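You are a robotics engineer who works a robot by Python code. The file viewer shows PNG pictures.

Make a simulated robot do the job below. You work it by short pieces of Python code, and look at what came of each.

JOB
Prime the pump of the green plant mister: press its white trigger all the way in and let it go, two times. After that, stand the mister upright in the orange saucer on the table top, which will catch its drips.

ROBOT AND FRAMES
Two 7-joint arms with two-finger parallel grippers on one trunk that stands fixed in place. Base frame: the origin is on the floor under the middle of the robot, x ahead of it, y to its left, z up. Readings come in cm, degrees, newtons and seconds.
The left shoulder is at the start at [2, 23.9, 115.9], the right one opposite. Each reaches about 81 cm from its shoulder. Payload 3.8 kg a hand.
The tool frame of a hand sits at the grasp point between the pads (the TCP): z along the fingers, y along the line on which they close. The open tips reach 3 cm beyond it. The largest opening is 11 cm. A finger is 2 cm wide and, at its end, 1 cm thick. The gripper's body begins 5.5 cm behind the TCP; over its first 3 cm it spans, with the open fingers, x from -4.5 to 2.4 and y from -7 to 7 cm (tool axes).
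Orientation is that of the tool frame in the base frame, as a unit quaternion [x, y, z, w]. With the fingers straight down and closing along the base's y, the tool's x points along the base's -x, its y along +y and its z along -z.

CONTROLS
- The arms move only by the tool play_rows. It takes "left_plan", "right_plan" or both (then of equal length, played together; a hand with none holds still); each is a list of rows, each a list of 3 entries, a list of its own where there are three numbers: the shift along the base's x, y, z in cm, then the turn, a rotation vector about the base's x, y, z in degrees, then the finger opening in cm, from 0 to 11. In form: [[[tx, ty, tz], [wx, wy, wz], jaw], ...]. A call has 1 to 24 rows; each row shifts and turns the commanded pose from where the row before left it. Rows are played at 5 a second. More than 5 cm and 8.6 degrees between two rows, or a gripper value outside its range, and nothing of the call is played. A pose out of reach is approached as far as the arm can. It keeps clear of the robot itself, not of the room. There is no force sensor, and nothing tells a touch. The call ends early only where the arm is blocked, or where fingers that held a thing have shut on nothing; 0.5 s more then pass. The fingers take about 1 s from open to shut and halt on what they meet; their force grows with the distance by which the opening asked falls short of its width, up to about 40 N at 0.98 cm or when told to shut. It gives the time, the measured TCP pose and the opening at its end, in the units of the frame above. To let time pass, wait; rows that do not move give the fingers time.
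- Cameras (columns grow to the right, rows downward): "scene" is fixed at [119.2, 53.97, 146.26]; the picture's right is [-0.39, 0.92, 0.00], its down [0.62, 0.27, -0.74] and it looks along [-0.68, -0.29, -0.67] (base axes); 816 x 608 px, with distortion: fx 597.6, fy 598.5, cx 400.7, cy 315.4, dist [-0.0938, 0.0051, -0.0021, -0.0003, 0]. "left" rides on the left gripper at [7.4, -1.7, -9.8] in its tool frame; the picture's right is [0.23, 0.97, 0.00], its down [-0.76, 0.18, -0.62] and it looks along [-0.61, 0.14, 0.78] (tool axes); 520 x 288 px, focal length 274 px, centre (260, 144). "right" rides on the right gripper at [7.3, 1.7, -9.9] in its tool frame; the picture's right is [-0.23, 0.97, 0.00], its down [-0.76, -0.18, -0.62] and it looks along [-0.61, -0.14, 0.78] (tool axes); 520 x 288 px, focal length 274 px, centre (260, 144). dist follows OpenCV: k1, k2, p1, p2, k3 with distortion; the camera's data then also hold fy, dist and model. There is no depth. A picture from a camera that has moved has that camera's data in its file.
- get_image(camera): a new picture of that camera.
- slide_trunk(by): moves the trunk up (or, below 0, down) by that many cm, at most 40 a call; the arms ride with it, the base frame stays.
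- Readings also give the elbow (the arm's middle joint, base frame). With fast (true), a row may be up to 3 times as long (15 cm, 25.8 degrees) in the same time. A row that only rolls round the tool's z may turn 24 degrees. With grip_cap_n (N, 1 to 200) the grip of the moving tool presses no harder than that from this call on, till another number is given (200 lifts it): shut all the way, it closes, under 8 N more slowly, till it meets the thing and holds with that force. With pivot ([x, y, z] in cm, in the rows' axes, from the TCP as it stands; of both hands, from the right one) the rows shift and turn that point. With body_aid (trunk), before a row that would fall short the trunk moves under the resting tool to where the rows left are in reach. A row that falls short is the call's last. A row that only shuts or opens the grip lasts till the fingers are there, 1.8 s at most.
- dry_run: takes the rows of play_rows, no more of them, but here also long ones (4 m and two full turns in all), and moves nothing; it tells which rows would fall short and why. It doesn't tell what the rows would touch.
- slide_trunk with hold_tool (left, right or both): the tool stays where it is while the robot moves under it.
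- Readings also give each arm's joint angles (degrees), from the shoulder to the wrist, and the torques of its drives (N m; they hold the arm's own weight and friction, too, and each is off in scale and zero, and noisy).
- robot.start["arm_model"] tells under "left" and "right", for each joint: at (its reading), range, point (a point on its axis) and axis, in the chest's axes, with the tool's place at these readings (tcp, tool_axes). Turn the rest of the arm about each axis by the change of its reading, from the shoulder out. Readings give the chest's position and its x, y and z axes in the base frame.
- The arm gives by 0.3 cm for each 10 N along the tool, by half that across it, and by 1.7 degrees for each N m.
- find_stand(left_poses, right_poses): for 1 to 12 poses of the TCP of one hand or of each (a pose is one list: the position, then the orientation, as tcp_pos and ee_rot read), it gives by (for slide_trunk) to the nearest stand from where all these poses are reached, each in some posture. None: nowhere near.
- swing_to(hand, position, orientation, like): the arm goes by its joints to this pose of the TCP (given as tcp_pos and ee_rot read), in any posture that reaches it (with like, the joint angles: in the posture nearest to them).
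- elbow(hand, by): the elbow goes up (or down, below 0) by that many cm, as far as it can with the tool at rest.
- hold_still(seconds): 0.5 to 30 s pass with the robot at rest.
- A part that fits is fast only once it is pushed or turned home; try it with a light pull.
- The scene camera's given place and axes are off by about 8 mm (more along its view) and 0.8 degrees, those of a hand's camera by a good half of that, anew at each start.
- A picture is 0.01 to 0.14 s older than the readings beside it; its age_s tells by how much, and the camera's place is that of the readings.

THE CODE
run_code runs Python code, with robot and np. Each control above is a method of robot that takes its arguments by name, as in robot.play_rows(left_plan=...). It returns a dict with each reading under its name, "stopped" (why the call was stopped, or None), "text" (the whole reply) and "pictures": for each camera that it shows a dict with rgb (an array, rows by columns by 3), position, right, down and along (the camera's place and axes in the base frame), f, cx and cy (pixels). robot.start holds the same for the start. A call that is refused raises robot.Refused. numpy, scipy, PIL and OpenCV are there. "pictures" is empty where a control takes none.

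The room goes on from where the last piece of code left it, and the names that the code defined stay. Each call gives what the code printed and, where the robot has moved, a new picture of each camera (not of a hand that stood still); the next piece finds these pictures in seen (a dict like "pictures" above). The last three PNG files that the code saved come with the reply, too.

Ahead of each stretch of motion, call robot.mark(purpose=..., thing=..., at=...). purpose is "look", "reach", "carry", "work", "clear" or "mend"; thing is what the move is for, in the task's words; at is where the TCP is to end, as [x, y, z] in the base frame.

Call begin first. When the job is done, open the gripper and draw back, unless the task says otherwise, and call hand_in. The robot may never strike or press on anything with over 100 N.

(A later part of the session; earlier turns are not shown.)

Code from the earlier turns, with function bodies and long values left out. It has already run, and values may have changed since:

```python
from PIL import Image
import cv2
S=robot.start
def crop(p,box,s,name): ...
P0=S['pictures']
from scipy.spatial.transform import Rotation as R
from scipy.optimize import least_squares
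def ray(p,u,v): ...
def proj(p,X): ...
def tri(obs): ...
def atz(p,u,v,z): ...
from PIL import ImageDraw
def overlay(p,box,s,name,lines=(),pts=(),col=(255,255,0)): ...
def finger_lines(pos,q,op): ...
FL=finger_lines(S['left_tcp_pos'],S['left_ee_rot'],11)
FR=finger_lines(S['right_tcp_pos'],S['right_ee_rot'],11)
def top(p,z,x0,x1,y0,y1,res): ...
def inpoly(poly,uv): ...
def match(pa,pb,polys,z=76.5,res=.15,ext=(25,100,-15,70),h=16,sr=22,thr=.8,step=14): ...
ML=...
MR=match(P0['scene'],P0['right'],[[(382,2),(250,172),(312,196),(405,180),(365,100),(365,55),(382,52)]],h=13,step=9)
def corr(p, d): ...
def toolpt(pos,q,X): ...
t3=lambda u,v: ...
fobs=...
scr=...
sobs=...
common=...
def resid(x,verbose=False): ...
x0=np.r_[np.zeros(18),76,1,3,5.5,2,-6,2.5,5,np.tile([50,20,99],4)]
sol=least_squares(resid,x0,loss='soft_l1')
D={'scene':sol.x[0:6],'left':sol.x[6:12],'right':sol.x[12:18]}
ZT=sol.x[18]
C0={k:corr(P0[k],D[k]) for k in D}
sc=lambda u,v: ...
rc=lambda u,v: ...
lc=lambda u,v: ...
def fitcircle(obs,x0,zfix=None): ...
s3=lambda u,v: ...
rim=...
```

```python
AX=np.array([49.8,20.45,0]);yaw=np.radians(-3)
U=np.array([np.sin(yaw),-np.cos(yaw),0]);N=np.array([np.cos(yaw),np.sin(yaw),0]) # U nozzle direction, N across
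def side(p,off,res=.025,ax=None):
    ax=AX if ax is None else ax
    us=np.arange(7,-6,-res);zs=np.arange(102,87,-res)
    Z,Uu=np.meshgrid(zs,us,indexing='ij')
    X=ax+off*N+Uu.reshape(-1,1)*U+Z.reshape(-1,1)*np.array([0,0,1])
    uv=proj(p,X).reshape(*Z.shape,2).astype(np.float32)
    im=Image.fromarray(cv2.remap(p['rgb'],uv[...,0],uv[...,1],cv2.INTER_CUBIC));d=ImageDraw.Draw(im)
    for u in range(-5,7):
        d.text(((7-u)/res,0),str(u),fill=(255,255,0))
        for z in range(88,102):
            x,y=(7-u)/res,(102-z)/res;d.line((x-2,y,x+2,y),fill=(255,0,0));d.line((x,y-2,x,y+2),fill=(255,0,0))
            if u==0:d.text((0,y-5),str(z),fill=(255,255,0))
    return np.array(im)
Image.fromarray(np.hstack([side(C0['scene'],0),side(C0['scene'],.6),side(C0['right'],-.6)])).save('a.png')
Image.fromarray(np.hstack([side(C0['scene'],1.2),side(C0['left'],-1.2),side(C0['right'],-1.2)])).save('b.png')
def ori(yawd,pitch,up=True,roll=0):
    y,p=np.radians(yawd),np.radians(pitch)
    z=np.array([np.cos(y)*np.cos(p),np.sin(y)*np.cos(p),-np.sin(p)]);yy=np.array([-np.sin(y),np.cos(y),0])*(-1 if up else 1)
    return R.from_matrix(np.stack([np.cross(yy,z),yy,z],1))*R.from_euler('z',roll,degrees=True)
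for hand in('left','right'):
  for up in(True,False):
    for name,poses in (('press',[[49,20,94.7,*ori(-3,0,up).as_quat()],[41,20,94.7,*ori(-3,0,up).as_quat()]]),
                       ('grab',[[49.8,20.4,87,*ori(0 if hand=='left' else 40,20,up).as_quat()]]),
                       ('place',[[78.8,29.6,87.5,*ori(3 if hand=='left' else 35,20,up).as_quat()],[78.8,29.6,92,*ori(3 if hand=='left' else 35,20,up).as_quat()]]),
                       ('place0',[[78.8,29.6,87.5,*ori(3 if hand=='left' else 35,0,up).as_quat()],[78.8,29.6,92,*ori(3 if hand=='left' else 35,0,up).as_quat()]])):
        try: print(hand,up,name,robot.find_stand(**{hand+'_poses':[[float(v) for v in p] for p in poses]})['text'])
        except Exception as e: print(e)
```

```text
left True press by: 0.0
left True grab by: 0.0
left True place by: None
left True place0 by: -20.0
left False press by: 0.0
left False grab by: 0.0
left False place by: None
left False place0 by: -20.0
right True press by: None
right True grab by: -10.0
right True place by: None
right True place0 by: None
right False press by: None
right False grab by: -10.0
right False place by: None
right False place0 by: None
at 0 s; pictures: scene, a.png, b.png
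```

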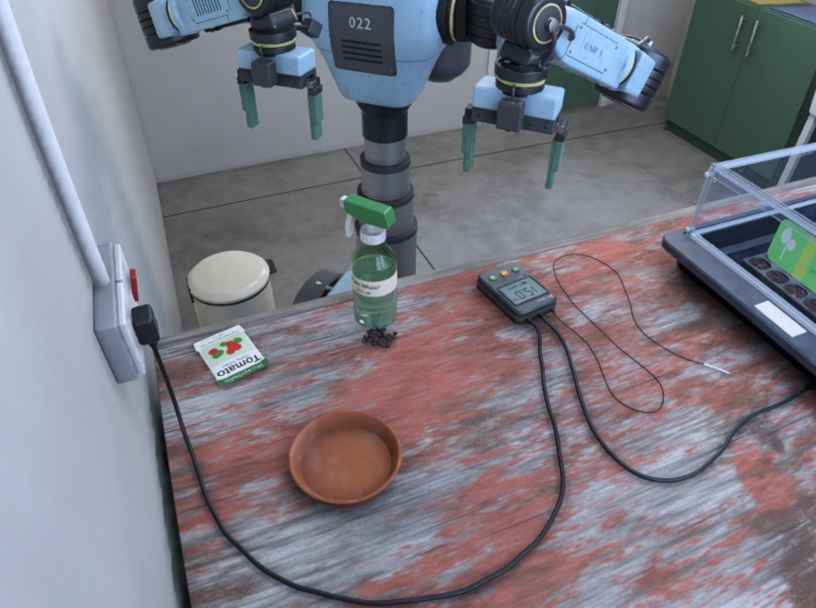

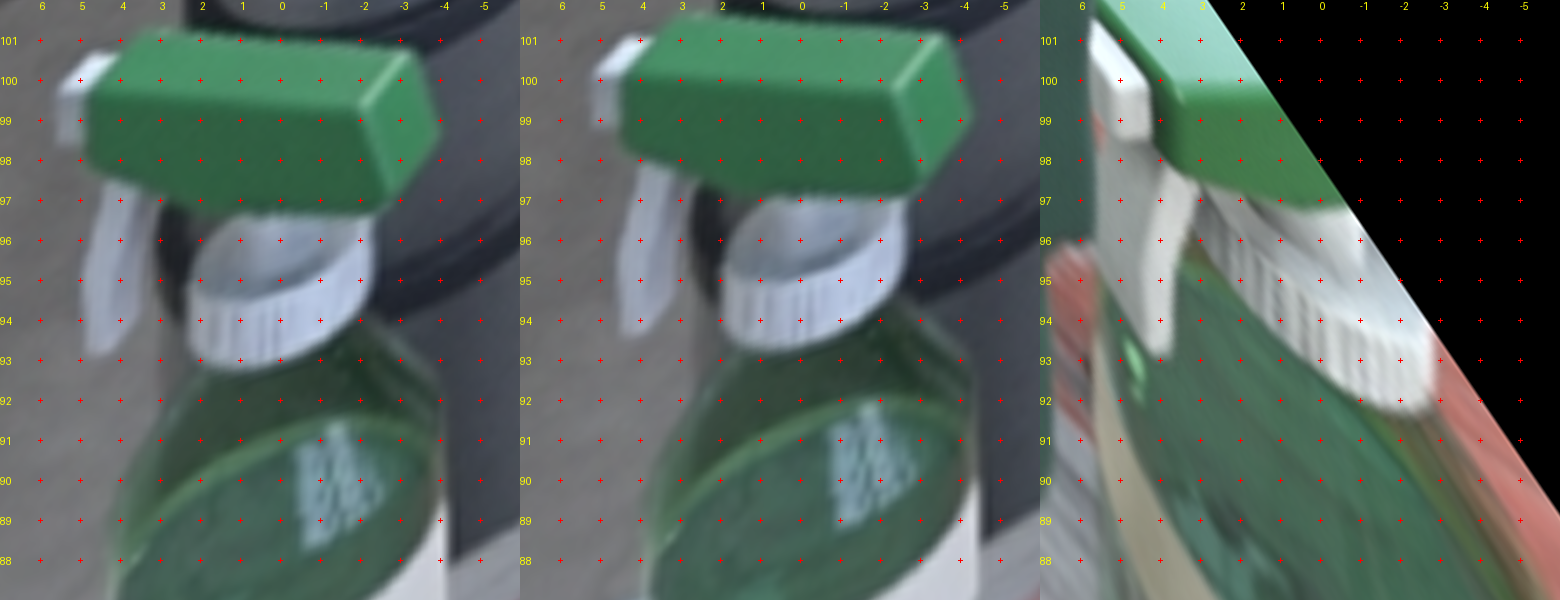

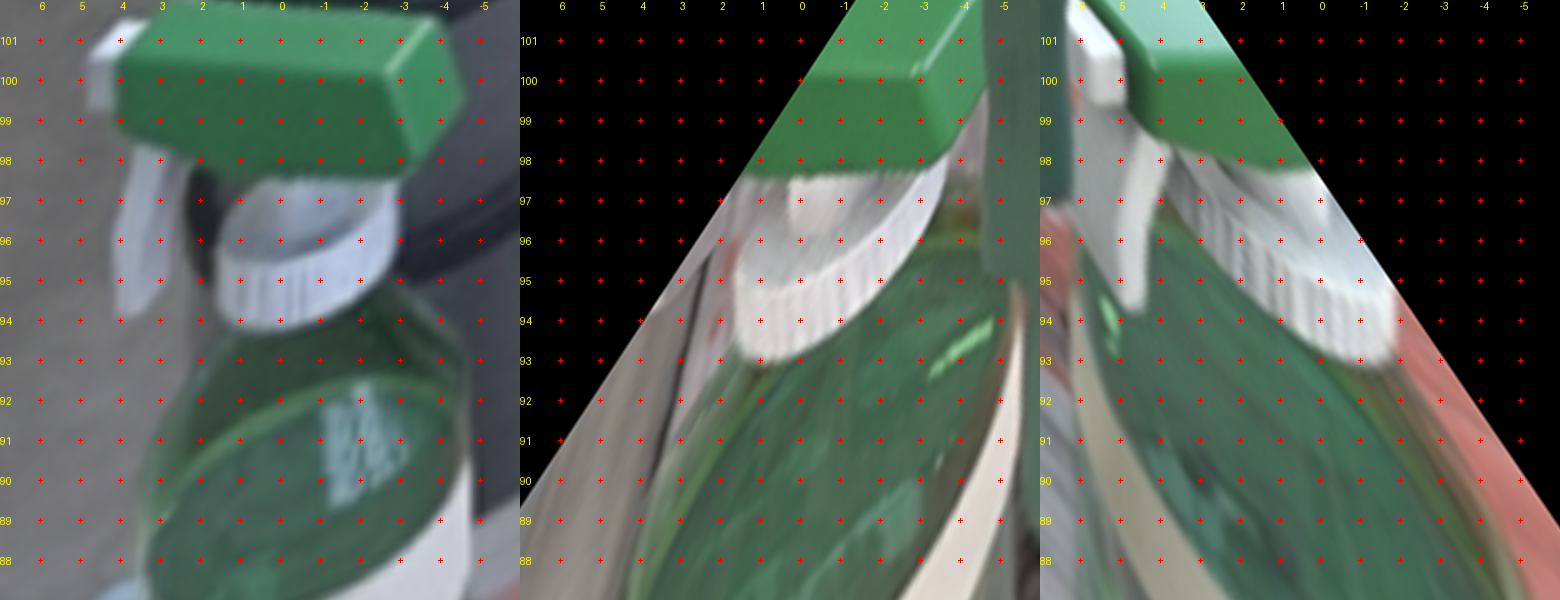

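```python
AM=S['arm_model']['left']
def fk(q,chest=np.array(S['chest position']),m=AM):
    Rm=np.eye(3);t=np.zeros(3);pts=[]
    for i in range(7):
        p=np.array(m['point'][i]);a=np.array(m['axis'][i]);a=a/np.linalg.norm(a)
        pts.append(Rm@p+t+chest)
        Ri=R.from_rotvec(a*np.radians(q[i]-m['at'][i])).as_matrix()
        t=t+Rm@(p-Ri@p);Rm=Rm@Ri
    return Rm@np.array(m['tcp'])+t+chest,R.from_matrix(Rm@np.array(m['tool_axes']).T),np.array(pts)
lo,hi=np.array(AM['range']).T
def ik(p,r,q0,chest=np.array(S['chest position']),w=.002):
    def f(q):
        a,b,_=fk(q,chest);return np.r_[a-p,np.degrees((b*r.inv()).as_rotvec())*.5,w*(q-q0)]
    s=least_squares(f,np.clip(q0,lo+1,hi-1),bounds=(lo,hi));return s.x,np.linalg.norm(s.fun[:6])
q0=np.array(S['left_joint angles'])
rng=np.random.default_rng(0)
for up in(True,False):
    print(up)
    for k in range(8):
        qq=q0 if k==0 else rng.uniform(lo,hi)
        q,e=ik(np.array([41,19.6,94.8]),ori(-3,0,up),qq);print(q.round(0),round(e,2),fk(q)[2][3])
p0=np.array(S['left_tcp_pos']);r0=R.from_quat(S['left_ee_rot'])
for up in(True,False):
    r1=ori(-3,0,up)
    o=robot.dry_run(left_plan=[[(np.array([41,19.6,94.8])-p0).tolist(),np.degrees((r1*r0.inv()).as_rotvec()).tolist(),9]])
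    print(up,np.degrees((r1*r0.inv()).as_rotvec()),o)
```

```text
True
[-13.  25. -22. 135. 140.  39.  53.] 0.0 [-1.84 36.41 86.17]
[  37.   -2.   79.    2.  -86.   84. -172.] 28.51 [21.72 25.47 90.22]
[  91.  -23.  147.  123. -164.  115. -139.] 10.71 [ 32.26  12.77 113.68]
[  91.  -23.  147.  123. -164.  115. -139.] 10.71 [ 32.26  12.77 113.68]
[-20.  -6.  -4. 135.   1. -26. 172.] 0.0 [-6.08 20.55 84.59]
[ -20.  -14.   -0.  135. -164.   27.  -27.] 0.0 [-6.   16.25 85.33]
[ -20.  -23.    5.  135. -151.   31.  -46.] 0.0 [-5.29 11.49 86.75]
[ -11.   29.  -25.  135.  -43.  -42. -122.] 0.0 [-0.76 38.28 86.92]
False
[ 45.  57. -91. 135. -47. -79.  99.] 0.0 [ 16.07  49.15 101.34]
[ 130.  112. -147.  144. -164.   23. -125.] 17.84 [ -4.56  54.35 106.99]
[ -18.   18.   -1.  136. -164.   28. -172.] 6.95 [-4.52 33.75 85.63]
[ -17.   12.  -14.  135.  152.   31. -148.] 0.0 [-4.45 30.07 84.65]
[ 15.  52. -58. 135. -49. -65.  86.] 0.0 [ 9.26 47.63 95.05]
[ 143.  147. -147.  144. -117.   30.  167.] 18.77 [-11.89  42.77  93.42]
[ -20.  -14.   -0.  135. -164.   27.  153.] 0.0 [-6.   16.25 85.33]
[-18.   8. -11. 135. -22. -29.  24.] 0.0 [-5.08 27.78 84.41]
True [-125.76    3.29  125.76] {'stopped': None, 'text': 'every row is in reach', 'every row is in reach': '', 'pictures': {}}
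False [ -2.36 -89.98  -2.36] {'stopped': None, 'text': 'left hand would fall short: row 1 (row 1: joint 4 at its end (1 is at the shoulder); short by 9.0 cm and 35.0 degrees; another posture of the arm reaches the last pose; with body_aid the robot looks for a place from which the rows are in reach)', 'left hand would fall short': 'row 1 (row 1: joint 4 at its end (1 is at the shoulder); short by 9.0 cm and 35.0 degrees; another posture of the arm reaches the last pose; with body_aid the robot looks for a place from which the rows are in reach)', 'pictures': {}}
at 0 s; pictures: scene
```

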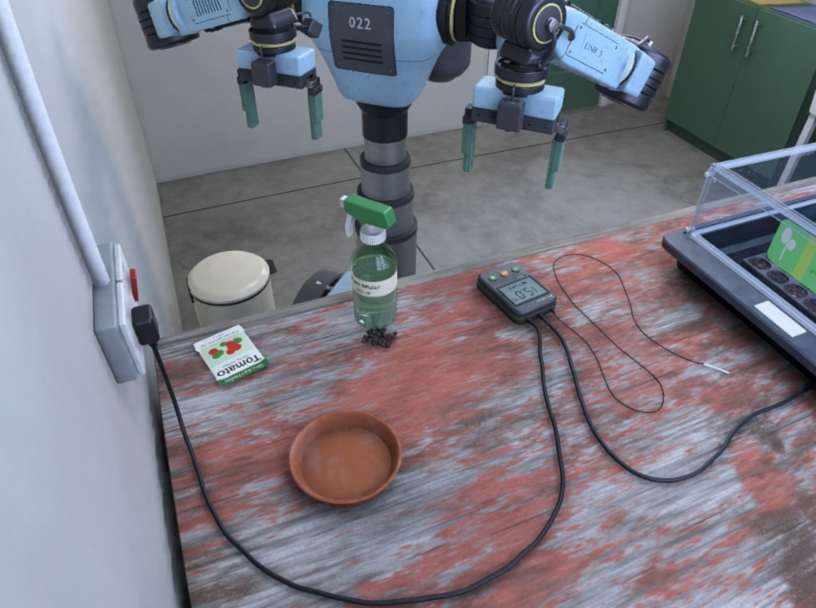

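```python
def rows_from(ps,rs,js):
    return [[(ps[i]-ps[i-1]).tolist(),np.degrees((rs[i]*rs[i-1].inv()).as_rotvec()).tolist(),float(js[i])] for i in range(1,len(ps))]
def bez(P,s):
    P=[np.array(p,float) for p in P]
    while len(P)>1: P=[a*(1-s)+b*s for a,b in zip(P[:-1],P[1:])]
    return P[0]
def prof(n,k=2):
    w=np.minimum(1,np.minimum(np.arange(1,n+1),np.arange(n,0,-1))/(k+1));return np.r_[0,np.cumsum(w)/w.sum()]
def slerp(a,b,s): return R.from_rotvec((b*a.inv()).as_rotvec()*s)*a
rP=ori(-3,0,True)
pP=AX+1.33*U-1.0*N+[0,0,94.8]; pre=pP-6*N
print(pP,pre)
ss=prof(24,2)
ps=[bez([p0,[43,30,102],[39,20,94.8],pre],s) for s in ss];rs=[slerp(r0,rP,s) for s in ss];js=11-1.5*ss
rowsA=rows_from(ps,rs,js)
q=q0
for p,r in zip(ps,rs):
    q,e=ik(p,r,q);pts=fk(q)[2]
    tips=r.apply([[a,b,c] for a in(-1,1) for b in(-7,7) for c in(3,-5)]+[[a,b,-5.5] for a in(-4.5,2.4) for b in(-7,7)]+[[9,-2,-8]])+p
    dm=np.linalg.norm(np.maximum(0,np.maximum(np.array([47.5,15,91])-tips,tips-np.array([52,24.2,100.4]))),axis=1).min()
    print(p,q.round(0),round(e,1),pts[3].round(0),round(dm,1),tips[:,1].min().round(1))
print(robot.dry_run(left_plan=rowsA)['text'])
# reach limit, in rows relative to today's trunk height
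for dz in(10,12,14,16,18):
  for pit in(5,10,15):
    rG=ori(-3,pit);rS=ori(4,pit)
    W=[p0,pre,pP,np.array([49.8,20.45,87.5+dz]),np.array([78.7,29.5,92+dz]),np.array([78.7,29.5,87.8+dz])]
    print(dz,pit,np.linalg.norm(W[-1]-rS.apply([0,0,19])-[1.92,23.87,115.8]).round(1),robot.dry_run(left_plan=rows_from(W,[r0,rP,rP,rG,rS,rS],[9]*6))['text'][:150])
```

```text
[48.73 19.17 94.8 ] [42.74 19.49 94.8 ]
[ 42.45  38.62 107.91] [  79.   63.  -56.  100.   89. -115.   35.] 0.0 [ 19.  52. 114.] 9.6 31.6
[ 42.47  38.23 107.64] [  79.   64.  -56.  100.   91. -114.   37.] 0.0 [ 18.  52. 114.] 9.1 31.1
[ 42.5   37.44 107.1 ] [  77.   64.  -55.  100.   93. -111.   41.] 0.0 [ 18.  52. 114.] 8.2 30.1
[ 42.5   36.24 106.27] [  75.   65.  -54.  100.   97. -106.   47.] 0.0 [ 17.  52. 113.] 7.0 28.7
[ 42.45  35.04 105.44] [  72.   67.  -53.  101.  100. -100.   53.] 0.0 [ 17.  53. 113.] 6.0 27.5
[ 42.37  33.85 104.61] [ 69.  69. -52. 103. 103. -94.  58.] 0.0 [ 15.  53. 112.] 5.1 26.4
[ 42.26  32.66 103.78] [ 65.  71. -51. 105. 106. -86.  63.] 0.0 [ 14.  54. 112.] 4.5 25.5
[ 42.13  31.48 102.96] [ 62.  73. -51. 108. 109. -78.  67.] 0.0 [ 13.  54. 112.] 3.9 24.7
[ 41.99  30.32 102.15] [ 58.  76. -51. 111. 111. -69.  71.] 0.0 [ 11.  55. 112.] 3.4 24.1
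[ 41.84  29.19 101.36] [ 55.  78. -52. 113. 113. -60.  75.] 0.0 [ 10.  55. 112.] 3.0 23.6
[ 41.68  28.09 100.59] [ 51.  80. -53. 117. 114. -50.  78.] 0.0 [  9.  55. 112.] 2.6 23.3
[41.53 27.03 99.85] [ 48.  82. -54. 120. 115. -40.  82.] 0.0 [  8.  55. 113.] 2.1 23.1
[41.4  26.01 99.14] [ 45.  83. -56. 123. 114. -30.  87.] 0.0 [  7.  56. 113.] 1.6 23.0
[41.28 25.05 98.47] [ 43.  84. -59. 125. 111. -20.  93.] 0.0 [  7.  56. 113.] 1.0 21.4
[41.19 24.14 97.83] [ 42.  84. -62. 128.  97. -10. 109.] 0.0 [  7.  56. 112.] 0.5 19.6
[41.14 23.29 97.25] [  8.  77. -29. 130.  62. -11. 144.] 0.0 [  6.  55. 108.] 0.5 17.9
[41.12 22.51 96.71] [ -6.  65. -13. 132.  50. -17. 152.] 0.0 [  3.  53. 101.] 0.5 16.4
[41.16 21.8  96.23] [-10.  52.  -8. 133.  42. -22. 155.] 0.0 [ 1. 49. 96.] 0.1 15.1
[41.25 21.18 95.82] [-12.  41.  -6. 134.  35. -26. 158.] 0.0 [-0. 45. 91.] 0.4 14.1
[41.39 20.64 95.46] [-14.  30.  -5. 135.  28. -28. 160.] 0.0 [-2. 40. 88.] 0.8 13.2
[41.61 20.2  95.18] [-15.  20.  -4. 135.  22. -29. 161.] 0.0 [-3. 35. 86.] 1.2 12.6
[41.9  19.85 94.97] [-16.  10.  -4. 134.  17. -29. 162.] 0.0 [-4. 29. 84.] 1.7 12.3
[42.28 19.62 94.84] [-16.   0.  -3. 134.  12. -28. 163.] 0.0 [-4. 24. 84.] 2.1 12.2
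[42.58 19.52 94.8 ] [-16.  -6.  -3. 133.   9. -27. 164.] 0.0 [-4. 20. 84.] 2.4 12.3
[42.74 19.49 94.8 ] [-16.  -9.  -2. 133.   7. -27. 164.] 0.0 [-4. 19. 84.] 2.5 12.3
every row is in reach
10 5 60.3 left hand would fall short: row 4 (row 4: joint 5 at its end (1 is at the shoulder); short by 8.1 cm and 2.0 degrees; another posture of the arm reach
10 10 60.1 left hand would fall short: row 4, 5 (row 4: joint 5 at its end (1 is at the shoulder); short by 26.8 cm and 6.0 degrees; another posture of the arm r
10 15 60.1 left hand would fall short: row 3, 4, 5 (row 3: joint 5 at its end (1 is at the shoulder); short by 0.7 cm and 3.0 degrees; another posture of the arm
12 5 59.8 left hand would fall short: row 4 (row 4: joint 5 at its end (1 is at the shoulder); short by 18.5 cm and 4.0 degrees; another posture of the arm reac
12 10 59.6 left hand would fall short: row 3, 4, 5 (row 3: joint 5 at its end (1 is at the shoulder); short by 0.3 cm and 1.0 degrees; another posture of the arm
12 15 59.7 left hand would fall short: row 3, 4, 5 (row 3: joint 5 at its end (1 is at the shoulder); short by 1.4 cm and 4.0 degrees; another posture of the arm
14 5 59.4 left hand would fall short: row 4, 5 (row 4: joint 5 at its end (1 is at the shoulder); short by 24.6 cm and 6.0 degrees; another posture of the arm r
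14 10 59.2 left hand would fall short: row 3, 4, 5 (row 3: joint 5 at its end (1 is at the shoulder); short by 1.2 cm and 2.0 degrees; another posture of the arm
14 15 59.3 left hand would fall short: row 3, 4, 5 (row 3: joint 5 at its end (1 is at the shoulder); short by 2.4 cm and 5.0 degrees; another posture of the arm
16 5 59.0 left hand would fall short: row 4, 5 (row 4: joint 5 at its end (1 is at the shoulder); short by 29.5 cm and 7.0 degrees; another posture of the arm r
16 10 58.9 left hand would fall short: row 3, 4, 5 (row 3: joint 5 at its end (1 is at the shoulder); short by 2.2 cm and 3.0 degrees; another posture of the arm
16 15 59.1 left hand would fall short: row 3, 4, 5 (row 3: joint 5 at its end (1 is at the shoulder); short by 3.7 cm and 6.0 degrees; another posture of the arm
18 5 58.7 left hand would fall short: row 3, 4, 5 (row 3: joint 5 at its end (1 is at the shoulder); short by 1.2 cm and 1.0 degrees; another posture of the arm
18 10 58.7 left hand would fall short: row 3, 4, 5 (row 3: joint 5 at its end (1 is at the shoulder); short by 3.6 cm and 3.0 degrees; another posture of the arm
18 15 58.9 left hand would fall short: row 3, 4, 5 (row 3: joint 5 at its end (1 is at the shoulder); short by 4.8 cm and 7.0 degrees; another posture of the arm
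at 0 s; pictures: scene
```

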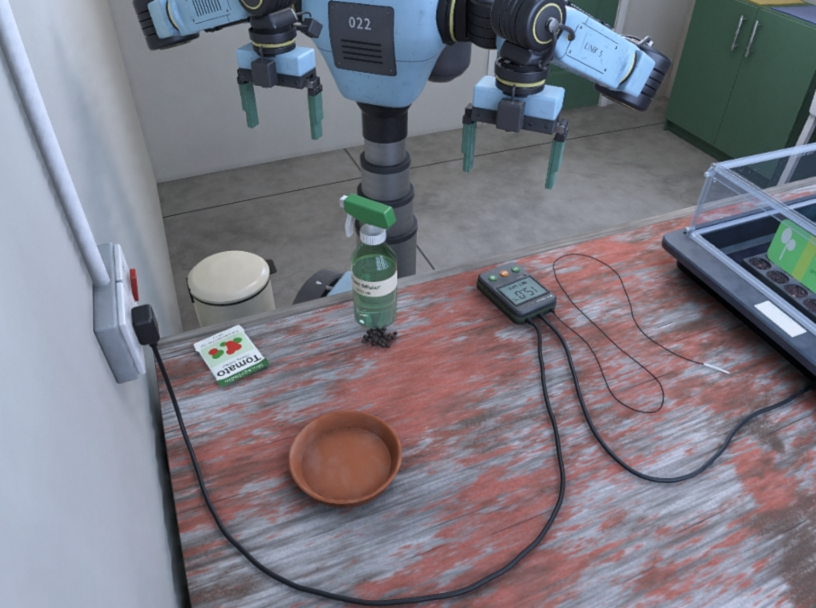

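```python
def clear(p,r):
    tips=r.apply([[a,b,c] for a in(-1,1) for b in(-7,7) for c in(3,-1,-5)]+[[a,b,-5.5] for a in(-4.5,2.4) for b in(-7,7)]+[[9,-2,-8]])+p
    dm=np.linalg.norm(np.maximum(0,np.maximum(np.array([47.5,15,91])-tips,tips-np.array([52,24.2,100.4]))),axis=1).min()
    return round(dm,1),tips[:,1].min().round(1),tips[:,2].min().round(1)
pre=pP-7*N
q1,e=ik(pre,rP,np.array([30,55,-75,133,-48,-72,-88.]));print(q1,e)
prev=r0
for s in np.linspace(0,1,25):
    p,r,pts=fk(q0+(q1-q0)*s);print(p,pts[3].round(0),pts[5].round(0),clear(p,r),np.degrees((r*prev.inv()).magnitude()).round(1),r.apply([0,0,1]));prev=r
```

```text
[ 30.62  55.03 -74.07 133.99 -47.68 -72.18 -87.3 ] 1.3449398756584362e-05
[ 42.43  38.57 107.8 ] [ 19.  52. 114.] [ 42.  39. 127.] (np.float64(9.5), np.float64(31.6), np.float64(104.8)) 0.1 [-0.  0. -1.]
[ 43.34  38.91 106.05] [ 19.  51. 114.] [ 43.  38. 125.] (np.float64(8.9), np.float64(31.2), np.float64(102.5)) 6.4 [ 0.04  0.07 -1.  ]
[ 44.19  39.23 104.42] [ 19.  51. 113.] [ 43.  37. 123.] (np.float64(9.0), np.float64(30.9), np.float64(100.4)) 6.7 [ 0.08  0.14 -0.99]
[ 44.98  39.51 102.9 ] [ 19.  51. 112.] [ 43.  36. 121.] (np.float64(9.1), np.float64(30.6), np.float64(98.4)) 6.9 [ 0.12  0.2  -0.97]
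[ 45.71  39.73 101.51] [ 19.  51. 112.] [ 43.  35. 120.] (np.float64(7.7), np.float64(30.4), np.float64(96.5)) 7.2 [ 0.16  0.26 -0.95]
[ 46.4   39.86 100.24] [ 19.  51. 111.] [ 42.  34. 118.] (np.float64(6.6), np.float64(30.2), np.float64(94.8)) 7.4 [ 0.21  0.32 -0.92]
[47.04 39.9  99.09] [ 19.  51. 110.] [ 42.  33. 116.] (np.float64(6.2), np.float64(30.2), np.float64(93.2)) 7.6 [ 0.26  0.37 -0.89]
[47.62 39.82 98.06] [ 19.  51. 109.] [ 42.  32. 114.] (np.float64(6.2), np.float64(30.1), np.float64(91.9)) 7.7 [ 0.32  0.41 -0.86]
[48.14 39.61 97.14] [ 19.  51. 109.] [ 41.  31. 113.] (np.float64(6.4), np.float64(30.1), np.float64(90.6)) 7.9 [ 0.37  0.44 -0.82]
[48.6  39.26 96.32] [ 19.  51. 108.] [ 40.  30. 111.] (np.float64(6.7), np.float64(30.2), np.float64(89.5)) 8.0 [ 0.43  0.47 -0.77]
[48.99 38.76 95.61] [ 18.  50. 107.] [ 40.  30. 109.] (np.float64(7.1), np.float64(30.3), np.float64(88.6)) 8.1 [ 0.49  0.49 -0.73]
[49.3  38.11 95.  ] [ 18.  50. 107.] [ 39.  29. 108.] (np.float64(7.5), np.float64(30.4), np.float64(87.9)) 8.2 [ 0.55  0.49 -0.68]
[49.52 37.3  94.47] [ 18.  50. 106.] [ 38.  28. 106.] (np.float64(6.7), np.float64(30.5), np.float64(87.3)) 8.2 [ 0.6   0.49 -0.63]
[49.63 36.34 94.04] [ 18.  50. 105.] [ 37.  27. 105.] (np.float64(4.7), np.float64(28.9), np.float64(87.0)) 8.2 [ 0.66  0.48 -0.58]
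[49.63 35.24 93.68] [ 18.  50. 105.] [ 36.  26. 104.] (np.float64(2.8), np.float64(27.0), np.float64(86.8)) 8.2 [ 0.72  0.46 -0.52]
[49.5  34.   93.41] [ 17.  50. 104.] [ 35.  26. 102.] (np.float64(1.0), np.float64(25.2), np.float64(86.8)) 8.2 [ 0.77  0.44 -0.47]
[49.24 32.64 93.23] [ 17.  50. 103.] [ 34.  25. 101.] (np.float64(0.0), np.float64(23.4), np.float64(86.9)) 8.2 [ 0.82  0.4  -0.42]
[48.84 31.17 93.12] [ 17.  50. 103.] [ 33.  24. 100.] (np.float64(0.0), np.float64(21.7), np.float64(87.3)) 8.1 [ 0.86  0.36 -0.36]
[48.29 29.62 93.1 ] [ 16.  49. 102.] [31. 24. 99.] (np.float64(0.0), np.float64(20.1), np.float64(87.6)) 8.0 [ 0.9   0.31 -0.31]
[47.58 27.99 93.16] [ 16.  49. 101.] [30. 23. 98.] (np.float64(0.0), np.float64(18.5), np.float64(87.6)) 7.9 [ 0.93  0.25 -0.26]
[46.72 26.31 93.3 ] [ 15.  49. 101.] [29. 23. 97.] (np.float64(0.0), np.float64(17.2), np.float64(87.8)) 7.8 [ 0.96  0.2  -0.21]
[45.7  24.61 93.54] [ 15.  49. 100.] [27. 22. 96.] (np.float64(0.0), np.float64(15.9), np.float64(88.2)) 7.7 [ 0.98  0.14 -0.16]
[44.53 22.9  93.87] [14. 49. 99.] [26. 21. 96.] (np.float64(0.0), np.float64(14.8), np.float64(88.7)) 7.6 [ 0.99  0.07 -0.1 ]
[43.2  21.2  94.29] [14. 49. 99.] [24. 21. 95.] (np.float64(1.3), np.float64(13.7), np.float64(89.4)) 7.5 [ 1.    0.01 -0.05]
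[41.74 19.54 94.8 ] [13. 49. 98.] [23. 21. 95.] (np.float64(3.2), np.float64(12.4), np.float64(90.3)) 7.4 [ 1.   -0.05  0.  ]
at 0 s; pictures: none, as the robot has not moved
```

```python
rv=(rP*r0.inv()).as_rotvec();rv2=rv/np.linalg.norm(rv)*(np.linalg.norm(rv)-2*np.pi)
pre=pP-6.5*N
ss=prof(24,2)
ps=[bez([p0,[44,38,98],[39.5,29,93],pre],s) for s in ss];rs=[R.from_rotvec(rv2*s)*r0 for s in ss];js=11-1.8*ss
rowsA=rows_from(ps,rs,js)
q=q0
for s,p,r in zip(ss,ps,rs):
    q,e=ik(p,r,q);pts=fk(q)[2]
    print(p,q.round(0),round(e,1),pts[3].round(0),pts[5].round(0),*clear(p,r))
print(robot.dry_run(left_plan=rowsA)['text'])
for dz in(8,10,12,14,16,18):
  for pit in(10,):
    rG=ori(-3,pit);rS=ori(4,pit)
    W=ps[::3]+[pP,np.array([49.8,20.45,87.5+dz]),np.array([78.7,29.5,92+dz]),np.array([78.7,29.5,87.8+dz])]
    print(dz,pit,np.linalg.norm(W[-1]-rS.apply([0,0,19])-[1.92,23.87,115.8]).round(1),robot.dry_run(left_plan=rows_from(W,rs[::3]+[rP,rG,rS,rS],[9]*20))['text'][:250])
```

```text
[ 42.45  38.62 107.91] [  79.   63.  -56.  100.   89. -115.   35.] 0.0 [ 19.  52. 114.] [ 42.  39. 127.] 9.6 31.6 104.9
[ 42.52  38.59 107.46] [  80.   63.  -57.  100.   88. -115.   33.] 0.0 [ 19.  52. 114.] [ 42.  38. 126.] 9.4 31.3 104.2
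[ 42.63  38.48 106.59] [  80.   63.  -60.  102.   85. -115.   30.] 0.0 [ 19.  51. 114.] [ 42.  37. 125.] 9.2 30.5 102.9
[ 42.73  38.25 105.33] [  81.   62.  -64.  105.   80. -115.   26.] 0.0 [ 19.  51. 114.] [ 42.  34. 124.] 9.3 29.5 101.0
[ 42.78  37.92 104.13] [  82.   61.  -68.  108.   75. -115.   23.] 0.0 [ 20.  51. 114.] [ 42.  32. 122.] 8.5 28.6 99.1
[ 42.78  37.5  103.  ] [  82.   61.  -72.  111.   70. -115.   20.] 0.0 [ 20.  51. 114.] [ 41.  30. 120.] 7.0 27.8 97.5
[ 42.73  36.99 101.94] [  83.   60.  -76.  115.   65. -115.   17.] 0.0 [ 21.  50. 114.] [ 40.  28. 119.] 6.2 27.1 95.9
[ 42.64  36.4  100.94] [  84.   59.  -81.  118.   60. -115.   14.] 0.0 [ 21.  50. 114.] [ 39.  26. 117.] 6.4 26.5 94.5
[ 42.52  35.74 100.  ] [  85.   58.  -87.  121.   54. -115.   12.] 0.0 [ 22.  50. 114.] [ 38.  24. 115.] 7.3 26.0 93.3
[42.38 35.   99.14] [  87.   56.  -93.  123.   49. -115.   11.] 0.0 [ 22.  49. 115.] [ 36.  23. 112.] 8.3 25.7 92.2
[42.22 34.19 98.34] [  89.   55. -100.  126.   44. -115.    9.] 0.0 [ 23.  48. 115.] [ 35.  21. 110.] 6.9 25.5 91.3
[42.06 33.32 97.62] [  92.   52. -107.  128.   39. -115.    8.] 0.0 [ 24.  48. 116.] [ 33.  20. 108.] 4.6 25.4 90.5
[41.9  32.39 96.96] [  95.   49. -115.  130.   35. -115.    8.] 0.0 [ 25.  47. 116.] [ 32.  19. 106.] 2.7 25.2 90.0
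[41.74 31.41 96.38] [  98.   45. -124.  131.   31. -115.    8.] 0.0 [ 26.  45. 117.] [ 30.  18. 104.] 2.5 23.3 89.6
[41.6  30.37 95.88] [ 101.   40. -132.  132.   28. -115.    9.] 0.0 [ 28.  43. 119.] [ 29.  18. 102.] 3.2 21.5 89.4
[41.48 29.29 95.44] [ 103.   34. -140.  133.   26. -115.   10.] 0.0 [ 29.  41. 120.] [ 28.  18. 101.] 2.3 19.9 89.3
[41.4  28.17 95.09] [ 105.   28. -147.  133.   24. -115.   12.] 0.0 [ 31.  37. 121.] [26. 17. 99.] 1.1 18.4 88.6
[41.34 27.01 94.81] [ 103.   29. -147.  133.   16. -115.    3.] 1.0 [ 31.  38. 120.] [26. 18. 98.] 0.0 17.1 88.2
[41.34 25.81 94.6 ] [ 101.   31. -147.  133.    6. -115.   -7.] 1.5 [ 30.  39. 119.] [25. 19. 97.] 0.4 15.9 88.0
[41.38 24.59 94.48] [  78.   45. -125.  134.  -22. -115.  -39.] 0.0 [ 26.  45. 109.] [24. 18. 96.] 0.9 15.0 88.0
[41.49 23.35 94.44] [  80.   44. -129.  133.  -26. -112.  -44.] 0.0 [ 26.  45. 110.] [23. 19. 95.] 1.3 14.2 88.3
[41.66 22.08 94.48] [  83.   43. -133.  133.  -29. -109.  -48.] 0.0 [ 27.  44. 111.] [23. 19. 95.] 1.8 13.6 88.7
[41.91 20.8  94.6 ] [  86.   42. -137.  133.  -32. -105.  -52.] 0.0 [ 27.  44. 112.] [23. 20. 95.] 2.4 13.1 89.4
[42.12 19.95 94.72] [  88.   42. -140.  133.  -33. -102.  -54.] 0.0 [ 27.  44. 113.] [23. 20. 95.] 3.3 12.9 90.0
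[42.24 19.51 94.8 ] [  89.   41. -141.  133.  -34. -100.  -55.] 0.0 [ 27.  44. 113.] [23. 21. 95.] 2.9 12.4 90.3
left hand would fall short: row 17, 18, 19, 20, 21, 22 (row 17: joint 3, 6 at its end (1 is at the shoulder); short by 1.0 cm and 7.0 degrees; another posture of the arm reaches the last pose; with body_aid the robot looks for a place from which the rows are in reach)
8 10 60.6 left hand would fall short: row 6, 7, 8 (row 6: joint 3, 6 at its end (1 is at the shoulder); short by 2.0 cm and 14.0 degrees; another posture of the arm reaches the last pose; with body_aid the robot looks for a place from which the rows are in rea
10 10 60.1 left hand would fall short: row 6, 7, 8 (row 6: joint 3, 6 at its end (1 is at the shoulder); short by 2.0 cm and 14.0 degrees; another posture of the arm reaches the last pose; with body_aid the robot looks for a place from which the rows are in rea
12 10 59.6 left hand would fall short: row 6, 7, 8 (row 6: joint 3, 6 at its end (1 is at the shoulder); short by 2.0 cm and 14.0 degrees; another posture of the arm reaches the last pose; with body_aid the robot looks for a place from which the rows are in rea
14 10 59.2 left hand would fall short: row 6, 7, 8 (row 6: joint 3, 6 at its end (1 is at the shoulder); short by 2.0 cm and 14.0 degrees; another posture of the arm reaches the last pose; with body_aid the robot looks for a place from which the rows are in rea
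16 10 58.9 left hand would fall short: row 6, 7, 8 (row 6: joint 3, 6 at its end (1 is at the shoulder); short by 2.0 cm and 14.0 degrees; another posture of the arm reaches the last pose; with body_aid the robot looks for a place from which the rows are in rea
18 10 58.7 left hand would fall short: row 6, 7, 8 (row 6: joint 3, 6 at its end (1 is at the shoulder); short by 2.0 cm and 14.0 degrees; another posture of the arm reaches the last pose; with body_aid the robot looks for a place from which the rows are in rea
at 0 s; pictures: scene
```

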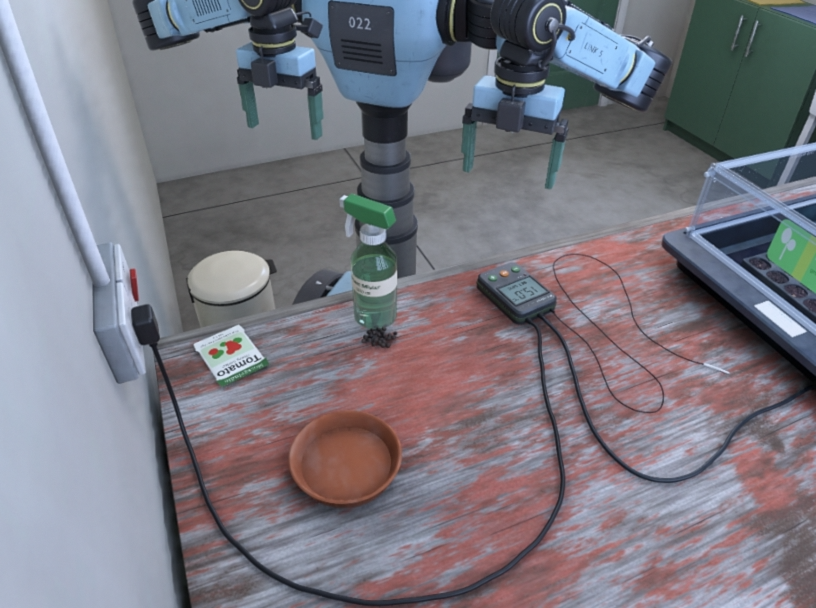

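```python
HP=np.array([[a,b,c] for a in(-1,1) for b in(-6.5,6.5) for c in(3,-1,-5)]+[[a,b,-5.5] for a in(-4.5,2.4) for b in(-7,7)]+[[9,-2,-8]],float)
def dmister(X):
    d1=np.linalg.norm(np.maximum(0,np.maximum(np.array([47.8,15,91])-X,X-np.array([52,24.2,100.4]))),axis=1)
    d2=np.hypot(np.maximum(0,np.linalg.norm(X[:,:2]-AX[:2],axis=1)-3.8),np.maximum(0,X[:,2]-92))
    return np.minimum(d1,d2)
pre=pP-7.5*N
q1,e=ik(pre,rP,np.array([35,57,-80,135,-48,-74,-85.]))
ss=prof(24,1)
def qpath(c):
    c=c.reshape(3,7);return [q0+(q1-q0)*s+sum(c[k]*np.sin((k+1)*np.pi*s) for k in range(3)) for s in ss]
def f(c):
    Q=np.array(qpath(c));F=[fk(q) for q in Q];P=np.array([a[0] for a in F])
    dr=np.array([np.degrees((F[i+1][1]*F[i][1].inv()).magnitude()) for i in range(24)]);ds=np.diff(ss)*23
    return np.r_[(np.diff(Q,axis=0)/ds[:,None]).ravel()*.15,(np.diff(P,axis=0)/ds[:,None]).ravel()*1.2,
      np.concatenate([4*np.maximum(0,3.6-dmister(r.apply(HP)+p)) for p,r,_ in F[:-1]]),8*np.maximum(0,dr-8.3),np.maximum(0,Q[:,3]-138)*2,np.maximum(0,-115+ss*30-Q[:,5])]
so=least_squares(f,np.zeros(21),max_nfev=25)
Q=qpath(so.x);F=[fk(q) for q in Q]
ps=[a[0]+(p0-F[0][0])*(1-s) for a,s in zip(F,ss)];rs=[r0]+[a[1] for a in F[1:]]
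rowsA=rows_from(ps,rs,11-1.8*ss)
for q,(p,r,pts),row in zip(Q[1:],F[1:],rowsA): print(p,q.round(0),pts[3].round(0),dmister(r.apply(HP)+p).min().round(1),np.linalg.norm(row[1]).round(1),*clear(p,r)[1:])
print(robot.dry_run(left_plan=rowsA)['text'])
for dz in(6,8,10,12,14,16,18):
  for pit in(10,):
    rG=ori(-3,pit);rS=ori(4,pit)
    W=ps[::2]+[pP,np.array([49.8,20.45,87.5+dz]),np.array([78.7,29.5,92+dz]),np.array([78.7,29.5,87.8+dz])]
    print(dz,pit,np.linalg.norm(W[-1]-rS.apply([0,0,19])-[1.92,23.87,115.8]).round(1),robot.dry_run(left_plan=rows_from(W,rs[::2]+[rP,rG,rS,rS],[9]*20))['text'][:250])
```

```text
[ 42.52  38.42 107.42] [  79.   63.  -56.  102.   86. -114.   33.] [ 19.  52. 114.] 9.8 4.1 31.0 104.1
[ 42.71  38.08 106.74] [  79.   64.  -58.  107.   81. -113.   30.] [ 18.  52. 114.] 9.4 8.3 29.8 102.7
[ 42.92  37.69 106.1 ] [  79.   64.  -60.  111.   76. -112.   27.] [ 18.  52. 114.] 9.2 8.3 28.8 101.4
[ 43.17  37.25 105.45] [  78.   64.  -61.  116.   70. -110.   24.] [ 18.  52. 114.] 9.1 8.3 27.9 100.1
[ 43.47  36.76 104.78] [  77.   64.  -63.  119.   63. -109.   20.] [ 18.  52. 113.] 8.7 8.3 27.1 98.9
[ 43.82  36.21 104.07] [  75.   64.  -64.  123.   56. -108.   17.] [ 18.  52. 113.] 7.7 8.3 26.4 97.7
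[ 44.2   35.6  103.34] [  72.   64.  -65.  126.   48. -106.   13.] [ 18.  52. 112.] 7.0 8.3 25.9 96.5
[ 44.58  34.93 102.61] [  69.   63.  -66.  129.   40. -105.    9.] [ 18.  51. 111.] 6.7 8.3 25.5 95.5
[ 44.89  34.19 101.91] [  66.   63.  -67.  132.   30. -104.    5.] [ 18.  51. 110.] 6.9 8.3 25.2 94.5
[ 45.09  33.38 101.26] [  62.   62.  -68.  133.   21. -103.    1.] [ 18.  51. 109.] 7.3 8.3 25.0 93.7
[ 45.11  32.51 100.68] [  58.   61.  -68.  135.   11. -102.   -4.] [ 18.  51. 107.] 7.7 8.3 24.9 93.0
[ 44.91  31.57 100.21] [  54.   61.  -69.  136.    0. -100.   -9.] [ 17.  51. 106.] 7.9 8.3 24.9 92.5
[44.5  30.57 99.82] [ 49.  60. -70. 137. -10. -99. -14.] [ 17.  50. 105.] 7.3 8.3 23.5 92.2
[43.9  29.52 99.52] [ 46.  59. -71. 138. -19. -97. -20.] [ 16.  50. 103.] 5.9 8.3 21.8 92.2
[43.17 28.41 99.27] [ 42.  59. -72. 138. -28. -96. -25.] [ 15.  50. 102.] 4.5 8.3 20.1 91.6
[42.4  27.28 99.03] [ 39.  58. -74. 138. -36. -94. -32.] [ 15.  50. 101.] 3.7 8.3 18.5 90.9
[41.68 26.13 98.76] [ 37.  58. -75. 138. -42. -92. -38.] [ 14.  50. 101.] 3.5 8.3 17.1 90.3
[41.11 24.99 98.41] [ 35.  57. -76. 138. -47. -89. -45.] [ 14.  50. 100.] 3.5 8.3 15.8 90.0
[40.73 23.89 97.95] [ 34.  57. -77. 137. -50. -87. -52.] [ 14.  49. 100.] 3.5 8.3 14.8 89.8
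[40.58 22.84 97.39] [ 34.  57. -78. 137. -51. -85. -59.] [14. 49. 99.] 3.7 8.3 14.0 89.7
[40.63 21.85 96.73] [ 34.  57. -78. 136. -51. -82. -66.] [14. 49. 99.] 3.9 8.4 13.4 89.8
[40.83 20.91 95.98] [ 34.  56. -79. 136. -50. -79. -74.] [14. 49. 99.] 3.9 8.3 13.1 89.9
[41.1  20.01 95.2 ] [ 35.  56. -80. 135. -49. -76. -81.] [14. 49. 99.] 4.1 8.3 12.9 90.2
[41.24 19.57 94.8 ] [ 35.  56. -80. 135. -48. -75. -85.] [14. 49. 99.] 3.6 4.1 12.4 90.3
every row is in reach
6 10 61.2 every row is in reach
8 10 60.6 every row is in reach
10 10 60.1 every row is in reach
12 10 59.6 every row is in reach
14 10 59.2 every row is in reach
16 10 58.9 every row is in reach
18 10 58.7 every row is in reach
at 0 s; pictures: scene
```

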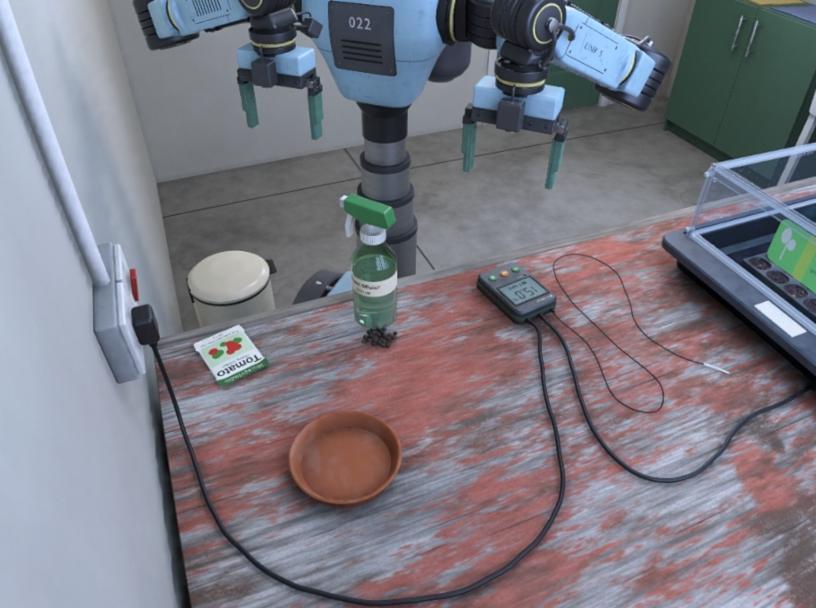

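```python
def show(o):
    print(o['stopped'],o['time'],o['left_tcp_pos'],o['left_ee_rot'],o['left_opening'],'\n q',o['left_joint angles'],'\n tq',o['left_joint torques'],'elbow',o['left_elbow'],'chest',o['chest position'])
robot.mark(purpose='reach',thing="the mister's white trigger",at=pP.tolist())
o=robot.play_rows(left_plan=rowsA);show(o);oA=o
print(pre,rP.as_quat(),o['pictures'].keys())
```

```text
None 5.3 [41.26, 19.49, 94.84] [0.706, -0.021, 0.708, 0.019] 9.17 
 q [70.8, 52.0, -120.3, 134.6, -42.7, -91.1, -69.3] 
 tq [10.24, 1.33, 4.55, 3.03, -1.01, -0.45, 0.0] elbow [22.2, 47.68, 107.02] chest [-0.09, -0.0, 115.8]
[41.24 19.57 94.8 ] [ 0.71 -0.02  0.71  0.02] dict_keys([])
at 5 s; pictures: scene, left
```

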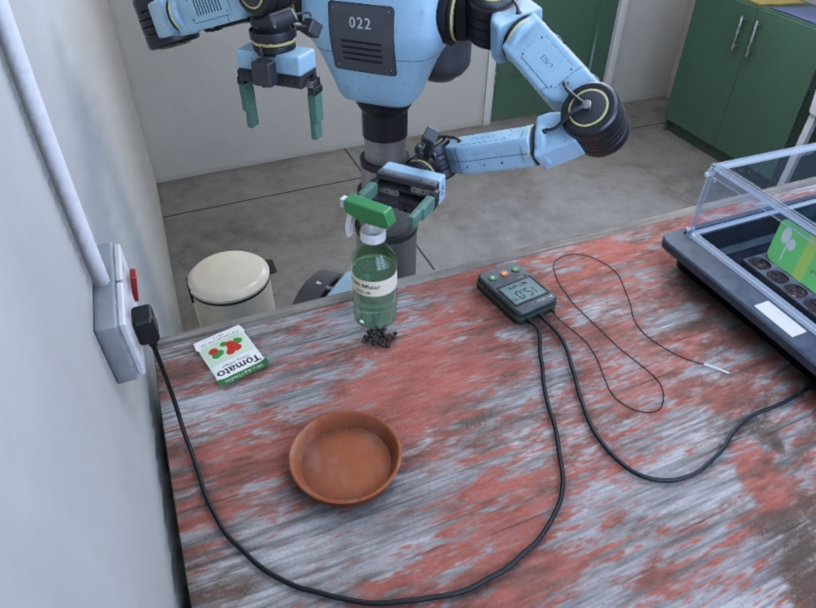

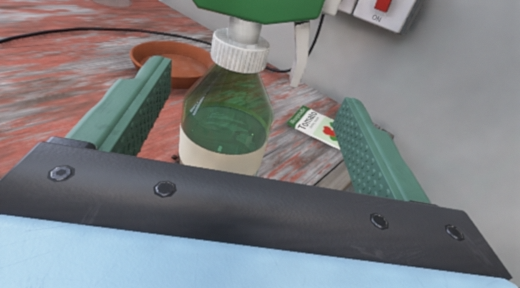

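```python
C1={k:corr(seen[k],D[k]) for k in seen}
Image.fromarray(np.hstack([side(C1['left'],0,.018),side(C1['left'],-.6,.018)])).save('a.png')
def circ(c,z,r): return [[c[0]+r*np.cos(t),c[1]+r*np.sin(t),z] for t in np.linspace(0,2*np.pi,60)]
SA=np.array([78.75,29.55])
overlay(C1['left'],(110,0,370,190),5,'b.png',[circ(AX,94.4,1.9),circ(AX,95.8,1.9),circ(AX,88.68,3.71),circ(SA,80.6,7.38)])
```

```text
at 5 s; pictures: a.png, b.png
```

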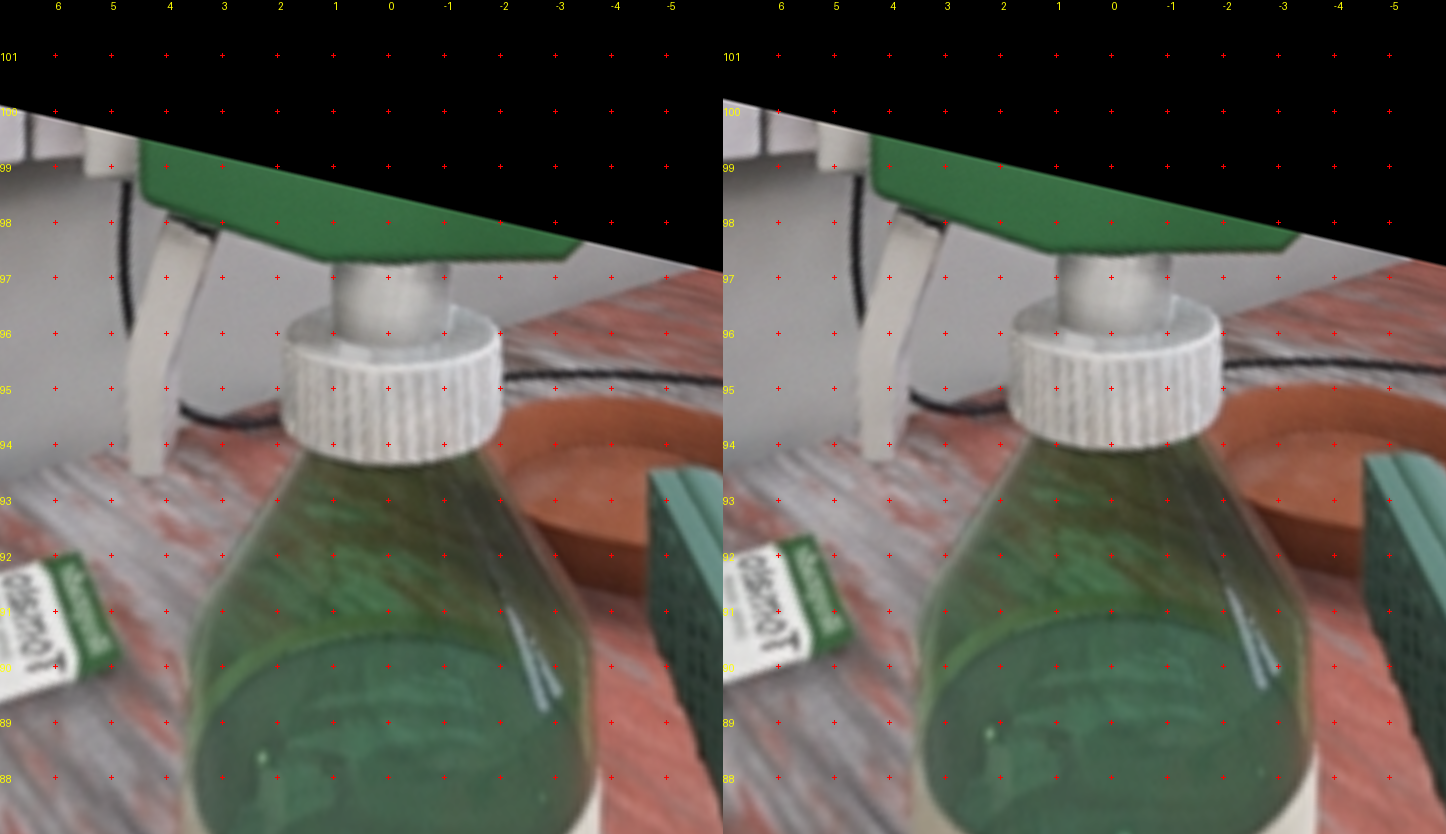

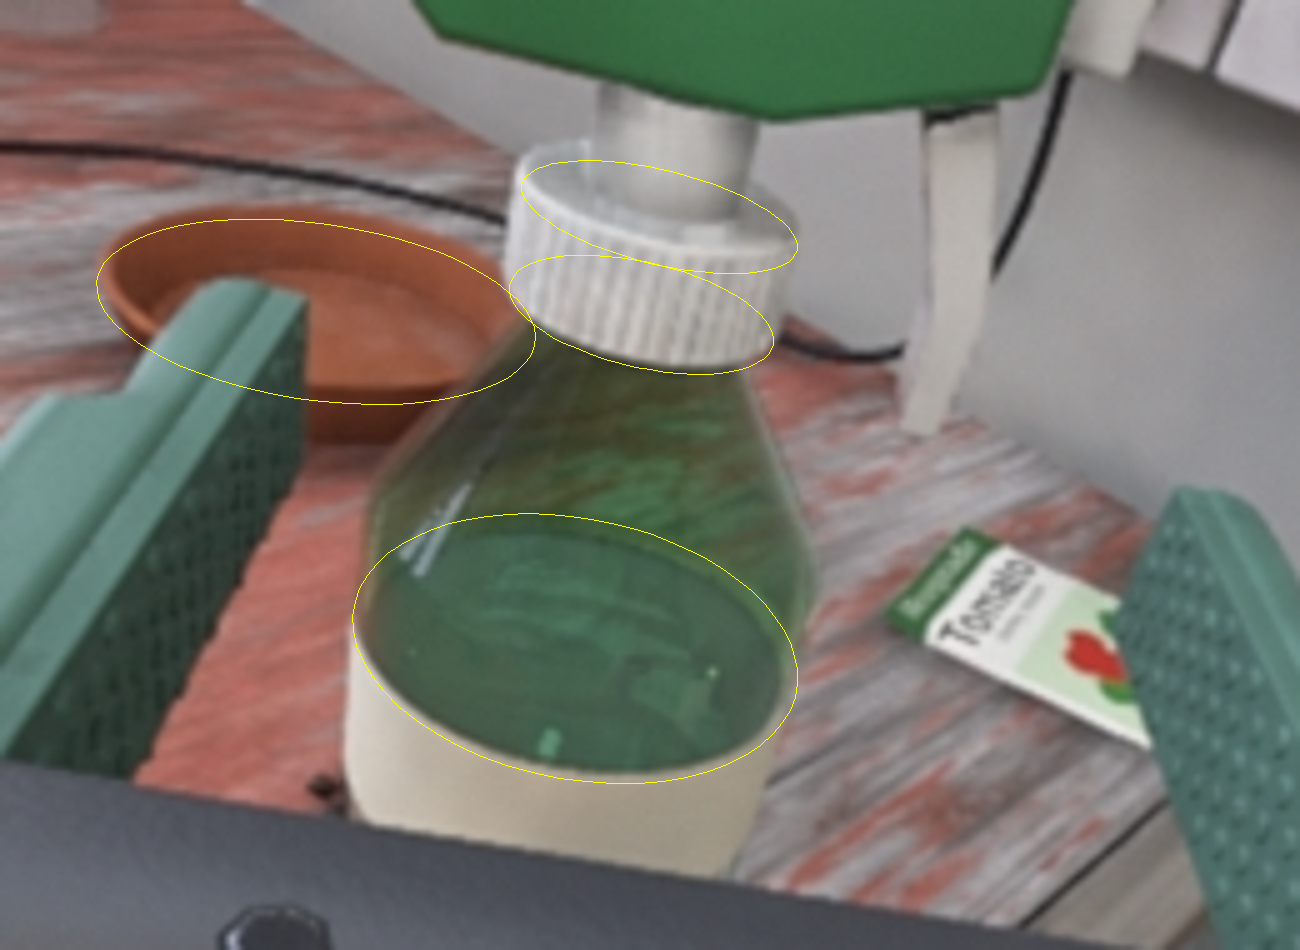

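```python
cmd={'p':ps[-1].copy(),'r':rs[-1]}
def play(Pp,Rr,J,**kw):
    rows=rows_from([cmd['p']]+list(Pp),[cmd['r']]+list(Rr),[0]+list(J))
    o=robot.play_rows(left_plan=rows,**kw);cmd['p']=np.array(Pp[-1]);cmd['r']=Rr[-1];show(o);return o
W0=6.5
REAR=AX-1.98*U+[0,0,95.65]
def ppose(w):
    w=min(w,W0);r=ori(-3,0,True,5+2.0*(W0-w))
    return REAR-r.apply([1,-w/2,1.0]),r
pE,rE=ppose(W0);print(pE)
s=prof(7,2)[1:]
robot.mark(purpose='reach',thing="the mister's white trigger",at=pE.tolist())
o=play([cmd['p']+(pE-cmd['p'])*t for t in s],[slerp(cmd['r'],rE,t) for t in s],[9.2,9.2,8.8,8.45,8.1,7.7,7.3])
if o['stopped'] is None and np.linalg.norm(np.array(o['left_tcp_pos'])-pE)<.3:
    PB={k:robot.get_image(camera=k)['pictures'][k] for k in('left','right','scene')}
    ws=[6.8,6.5,6.2,5.9,5.6,5.35];As=[6.85,6.4,6.05,5.7,5.35,5.0]
    robot.mark(purpose='work',thing="the mister's white trigger (first press)",at=ppose(ws[-1])[0].tolist())
    o=play([ppose(w)[0] for w in ws],[ppose(w)[1] for w in ws],As)
    PC={k:robot.get_image(camera=k)['pictures'][k] for k in('left','right','scene')}
    Image.fromarray(np.hstack([side(corr(p['left'],D['left']),-.6,.018) for p in(PB,PC)])).save('a.png')
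    Image.fromarray(np.hstack([np.array(overlay(p['scene'],(320,160,440,360),4,None)) for p in(P0,PB,PC)])).save('b.png')
```

```text
[48.74 19.33 94.37]
None 7.1 [48.81, 19.42, 94.55] [0.707, -0.047, 0.706, -0.012] 7.28 
 q [75.5, 48.1, -117.5, 122.1, -35.0, -81.5, -69.1] 
 tq [12.37, 1.96, 5.11, 1.87, -0.99, -0.47, 0.04] elbow [24.35, 45.93, 108.7] chest [-0.07, -0.01, 115.8]
None 8.7 [48.74, 19.96, 94.41] [0.705, -0.062, 0.706, -0.023] 5.52 
 q [75.9, 48.9, -118.1, 121.9, -35.6, -80.7, -70.4] 
 tq [10.85, 2.87, 3.87, 0.85, -0.36, -0.65, -0.1] elbow [24.03, 46.7, 109.13] chest [-0.1, -0.04, 115.8]
at 9 s; pictures: scene, left, a.png, b.png
```

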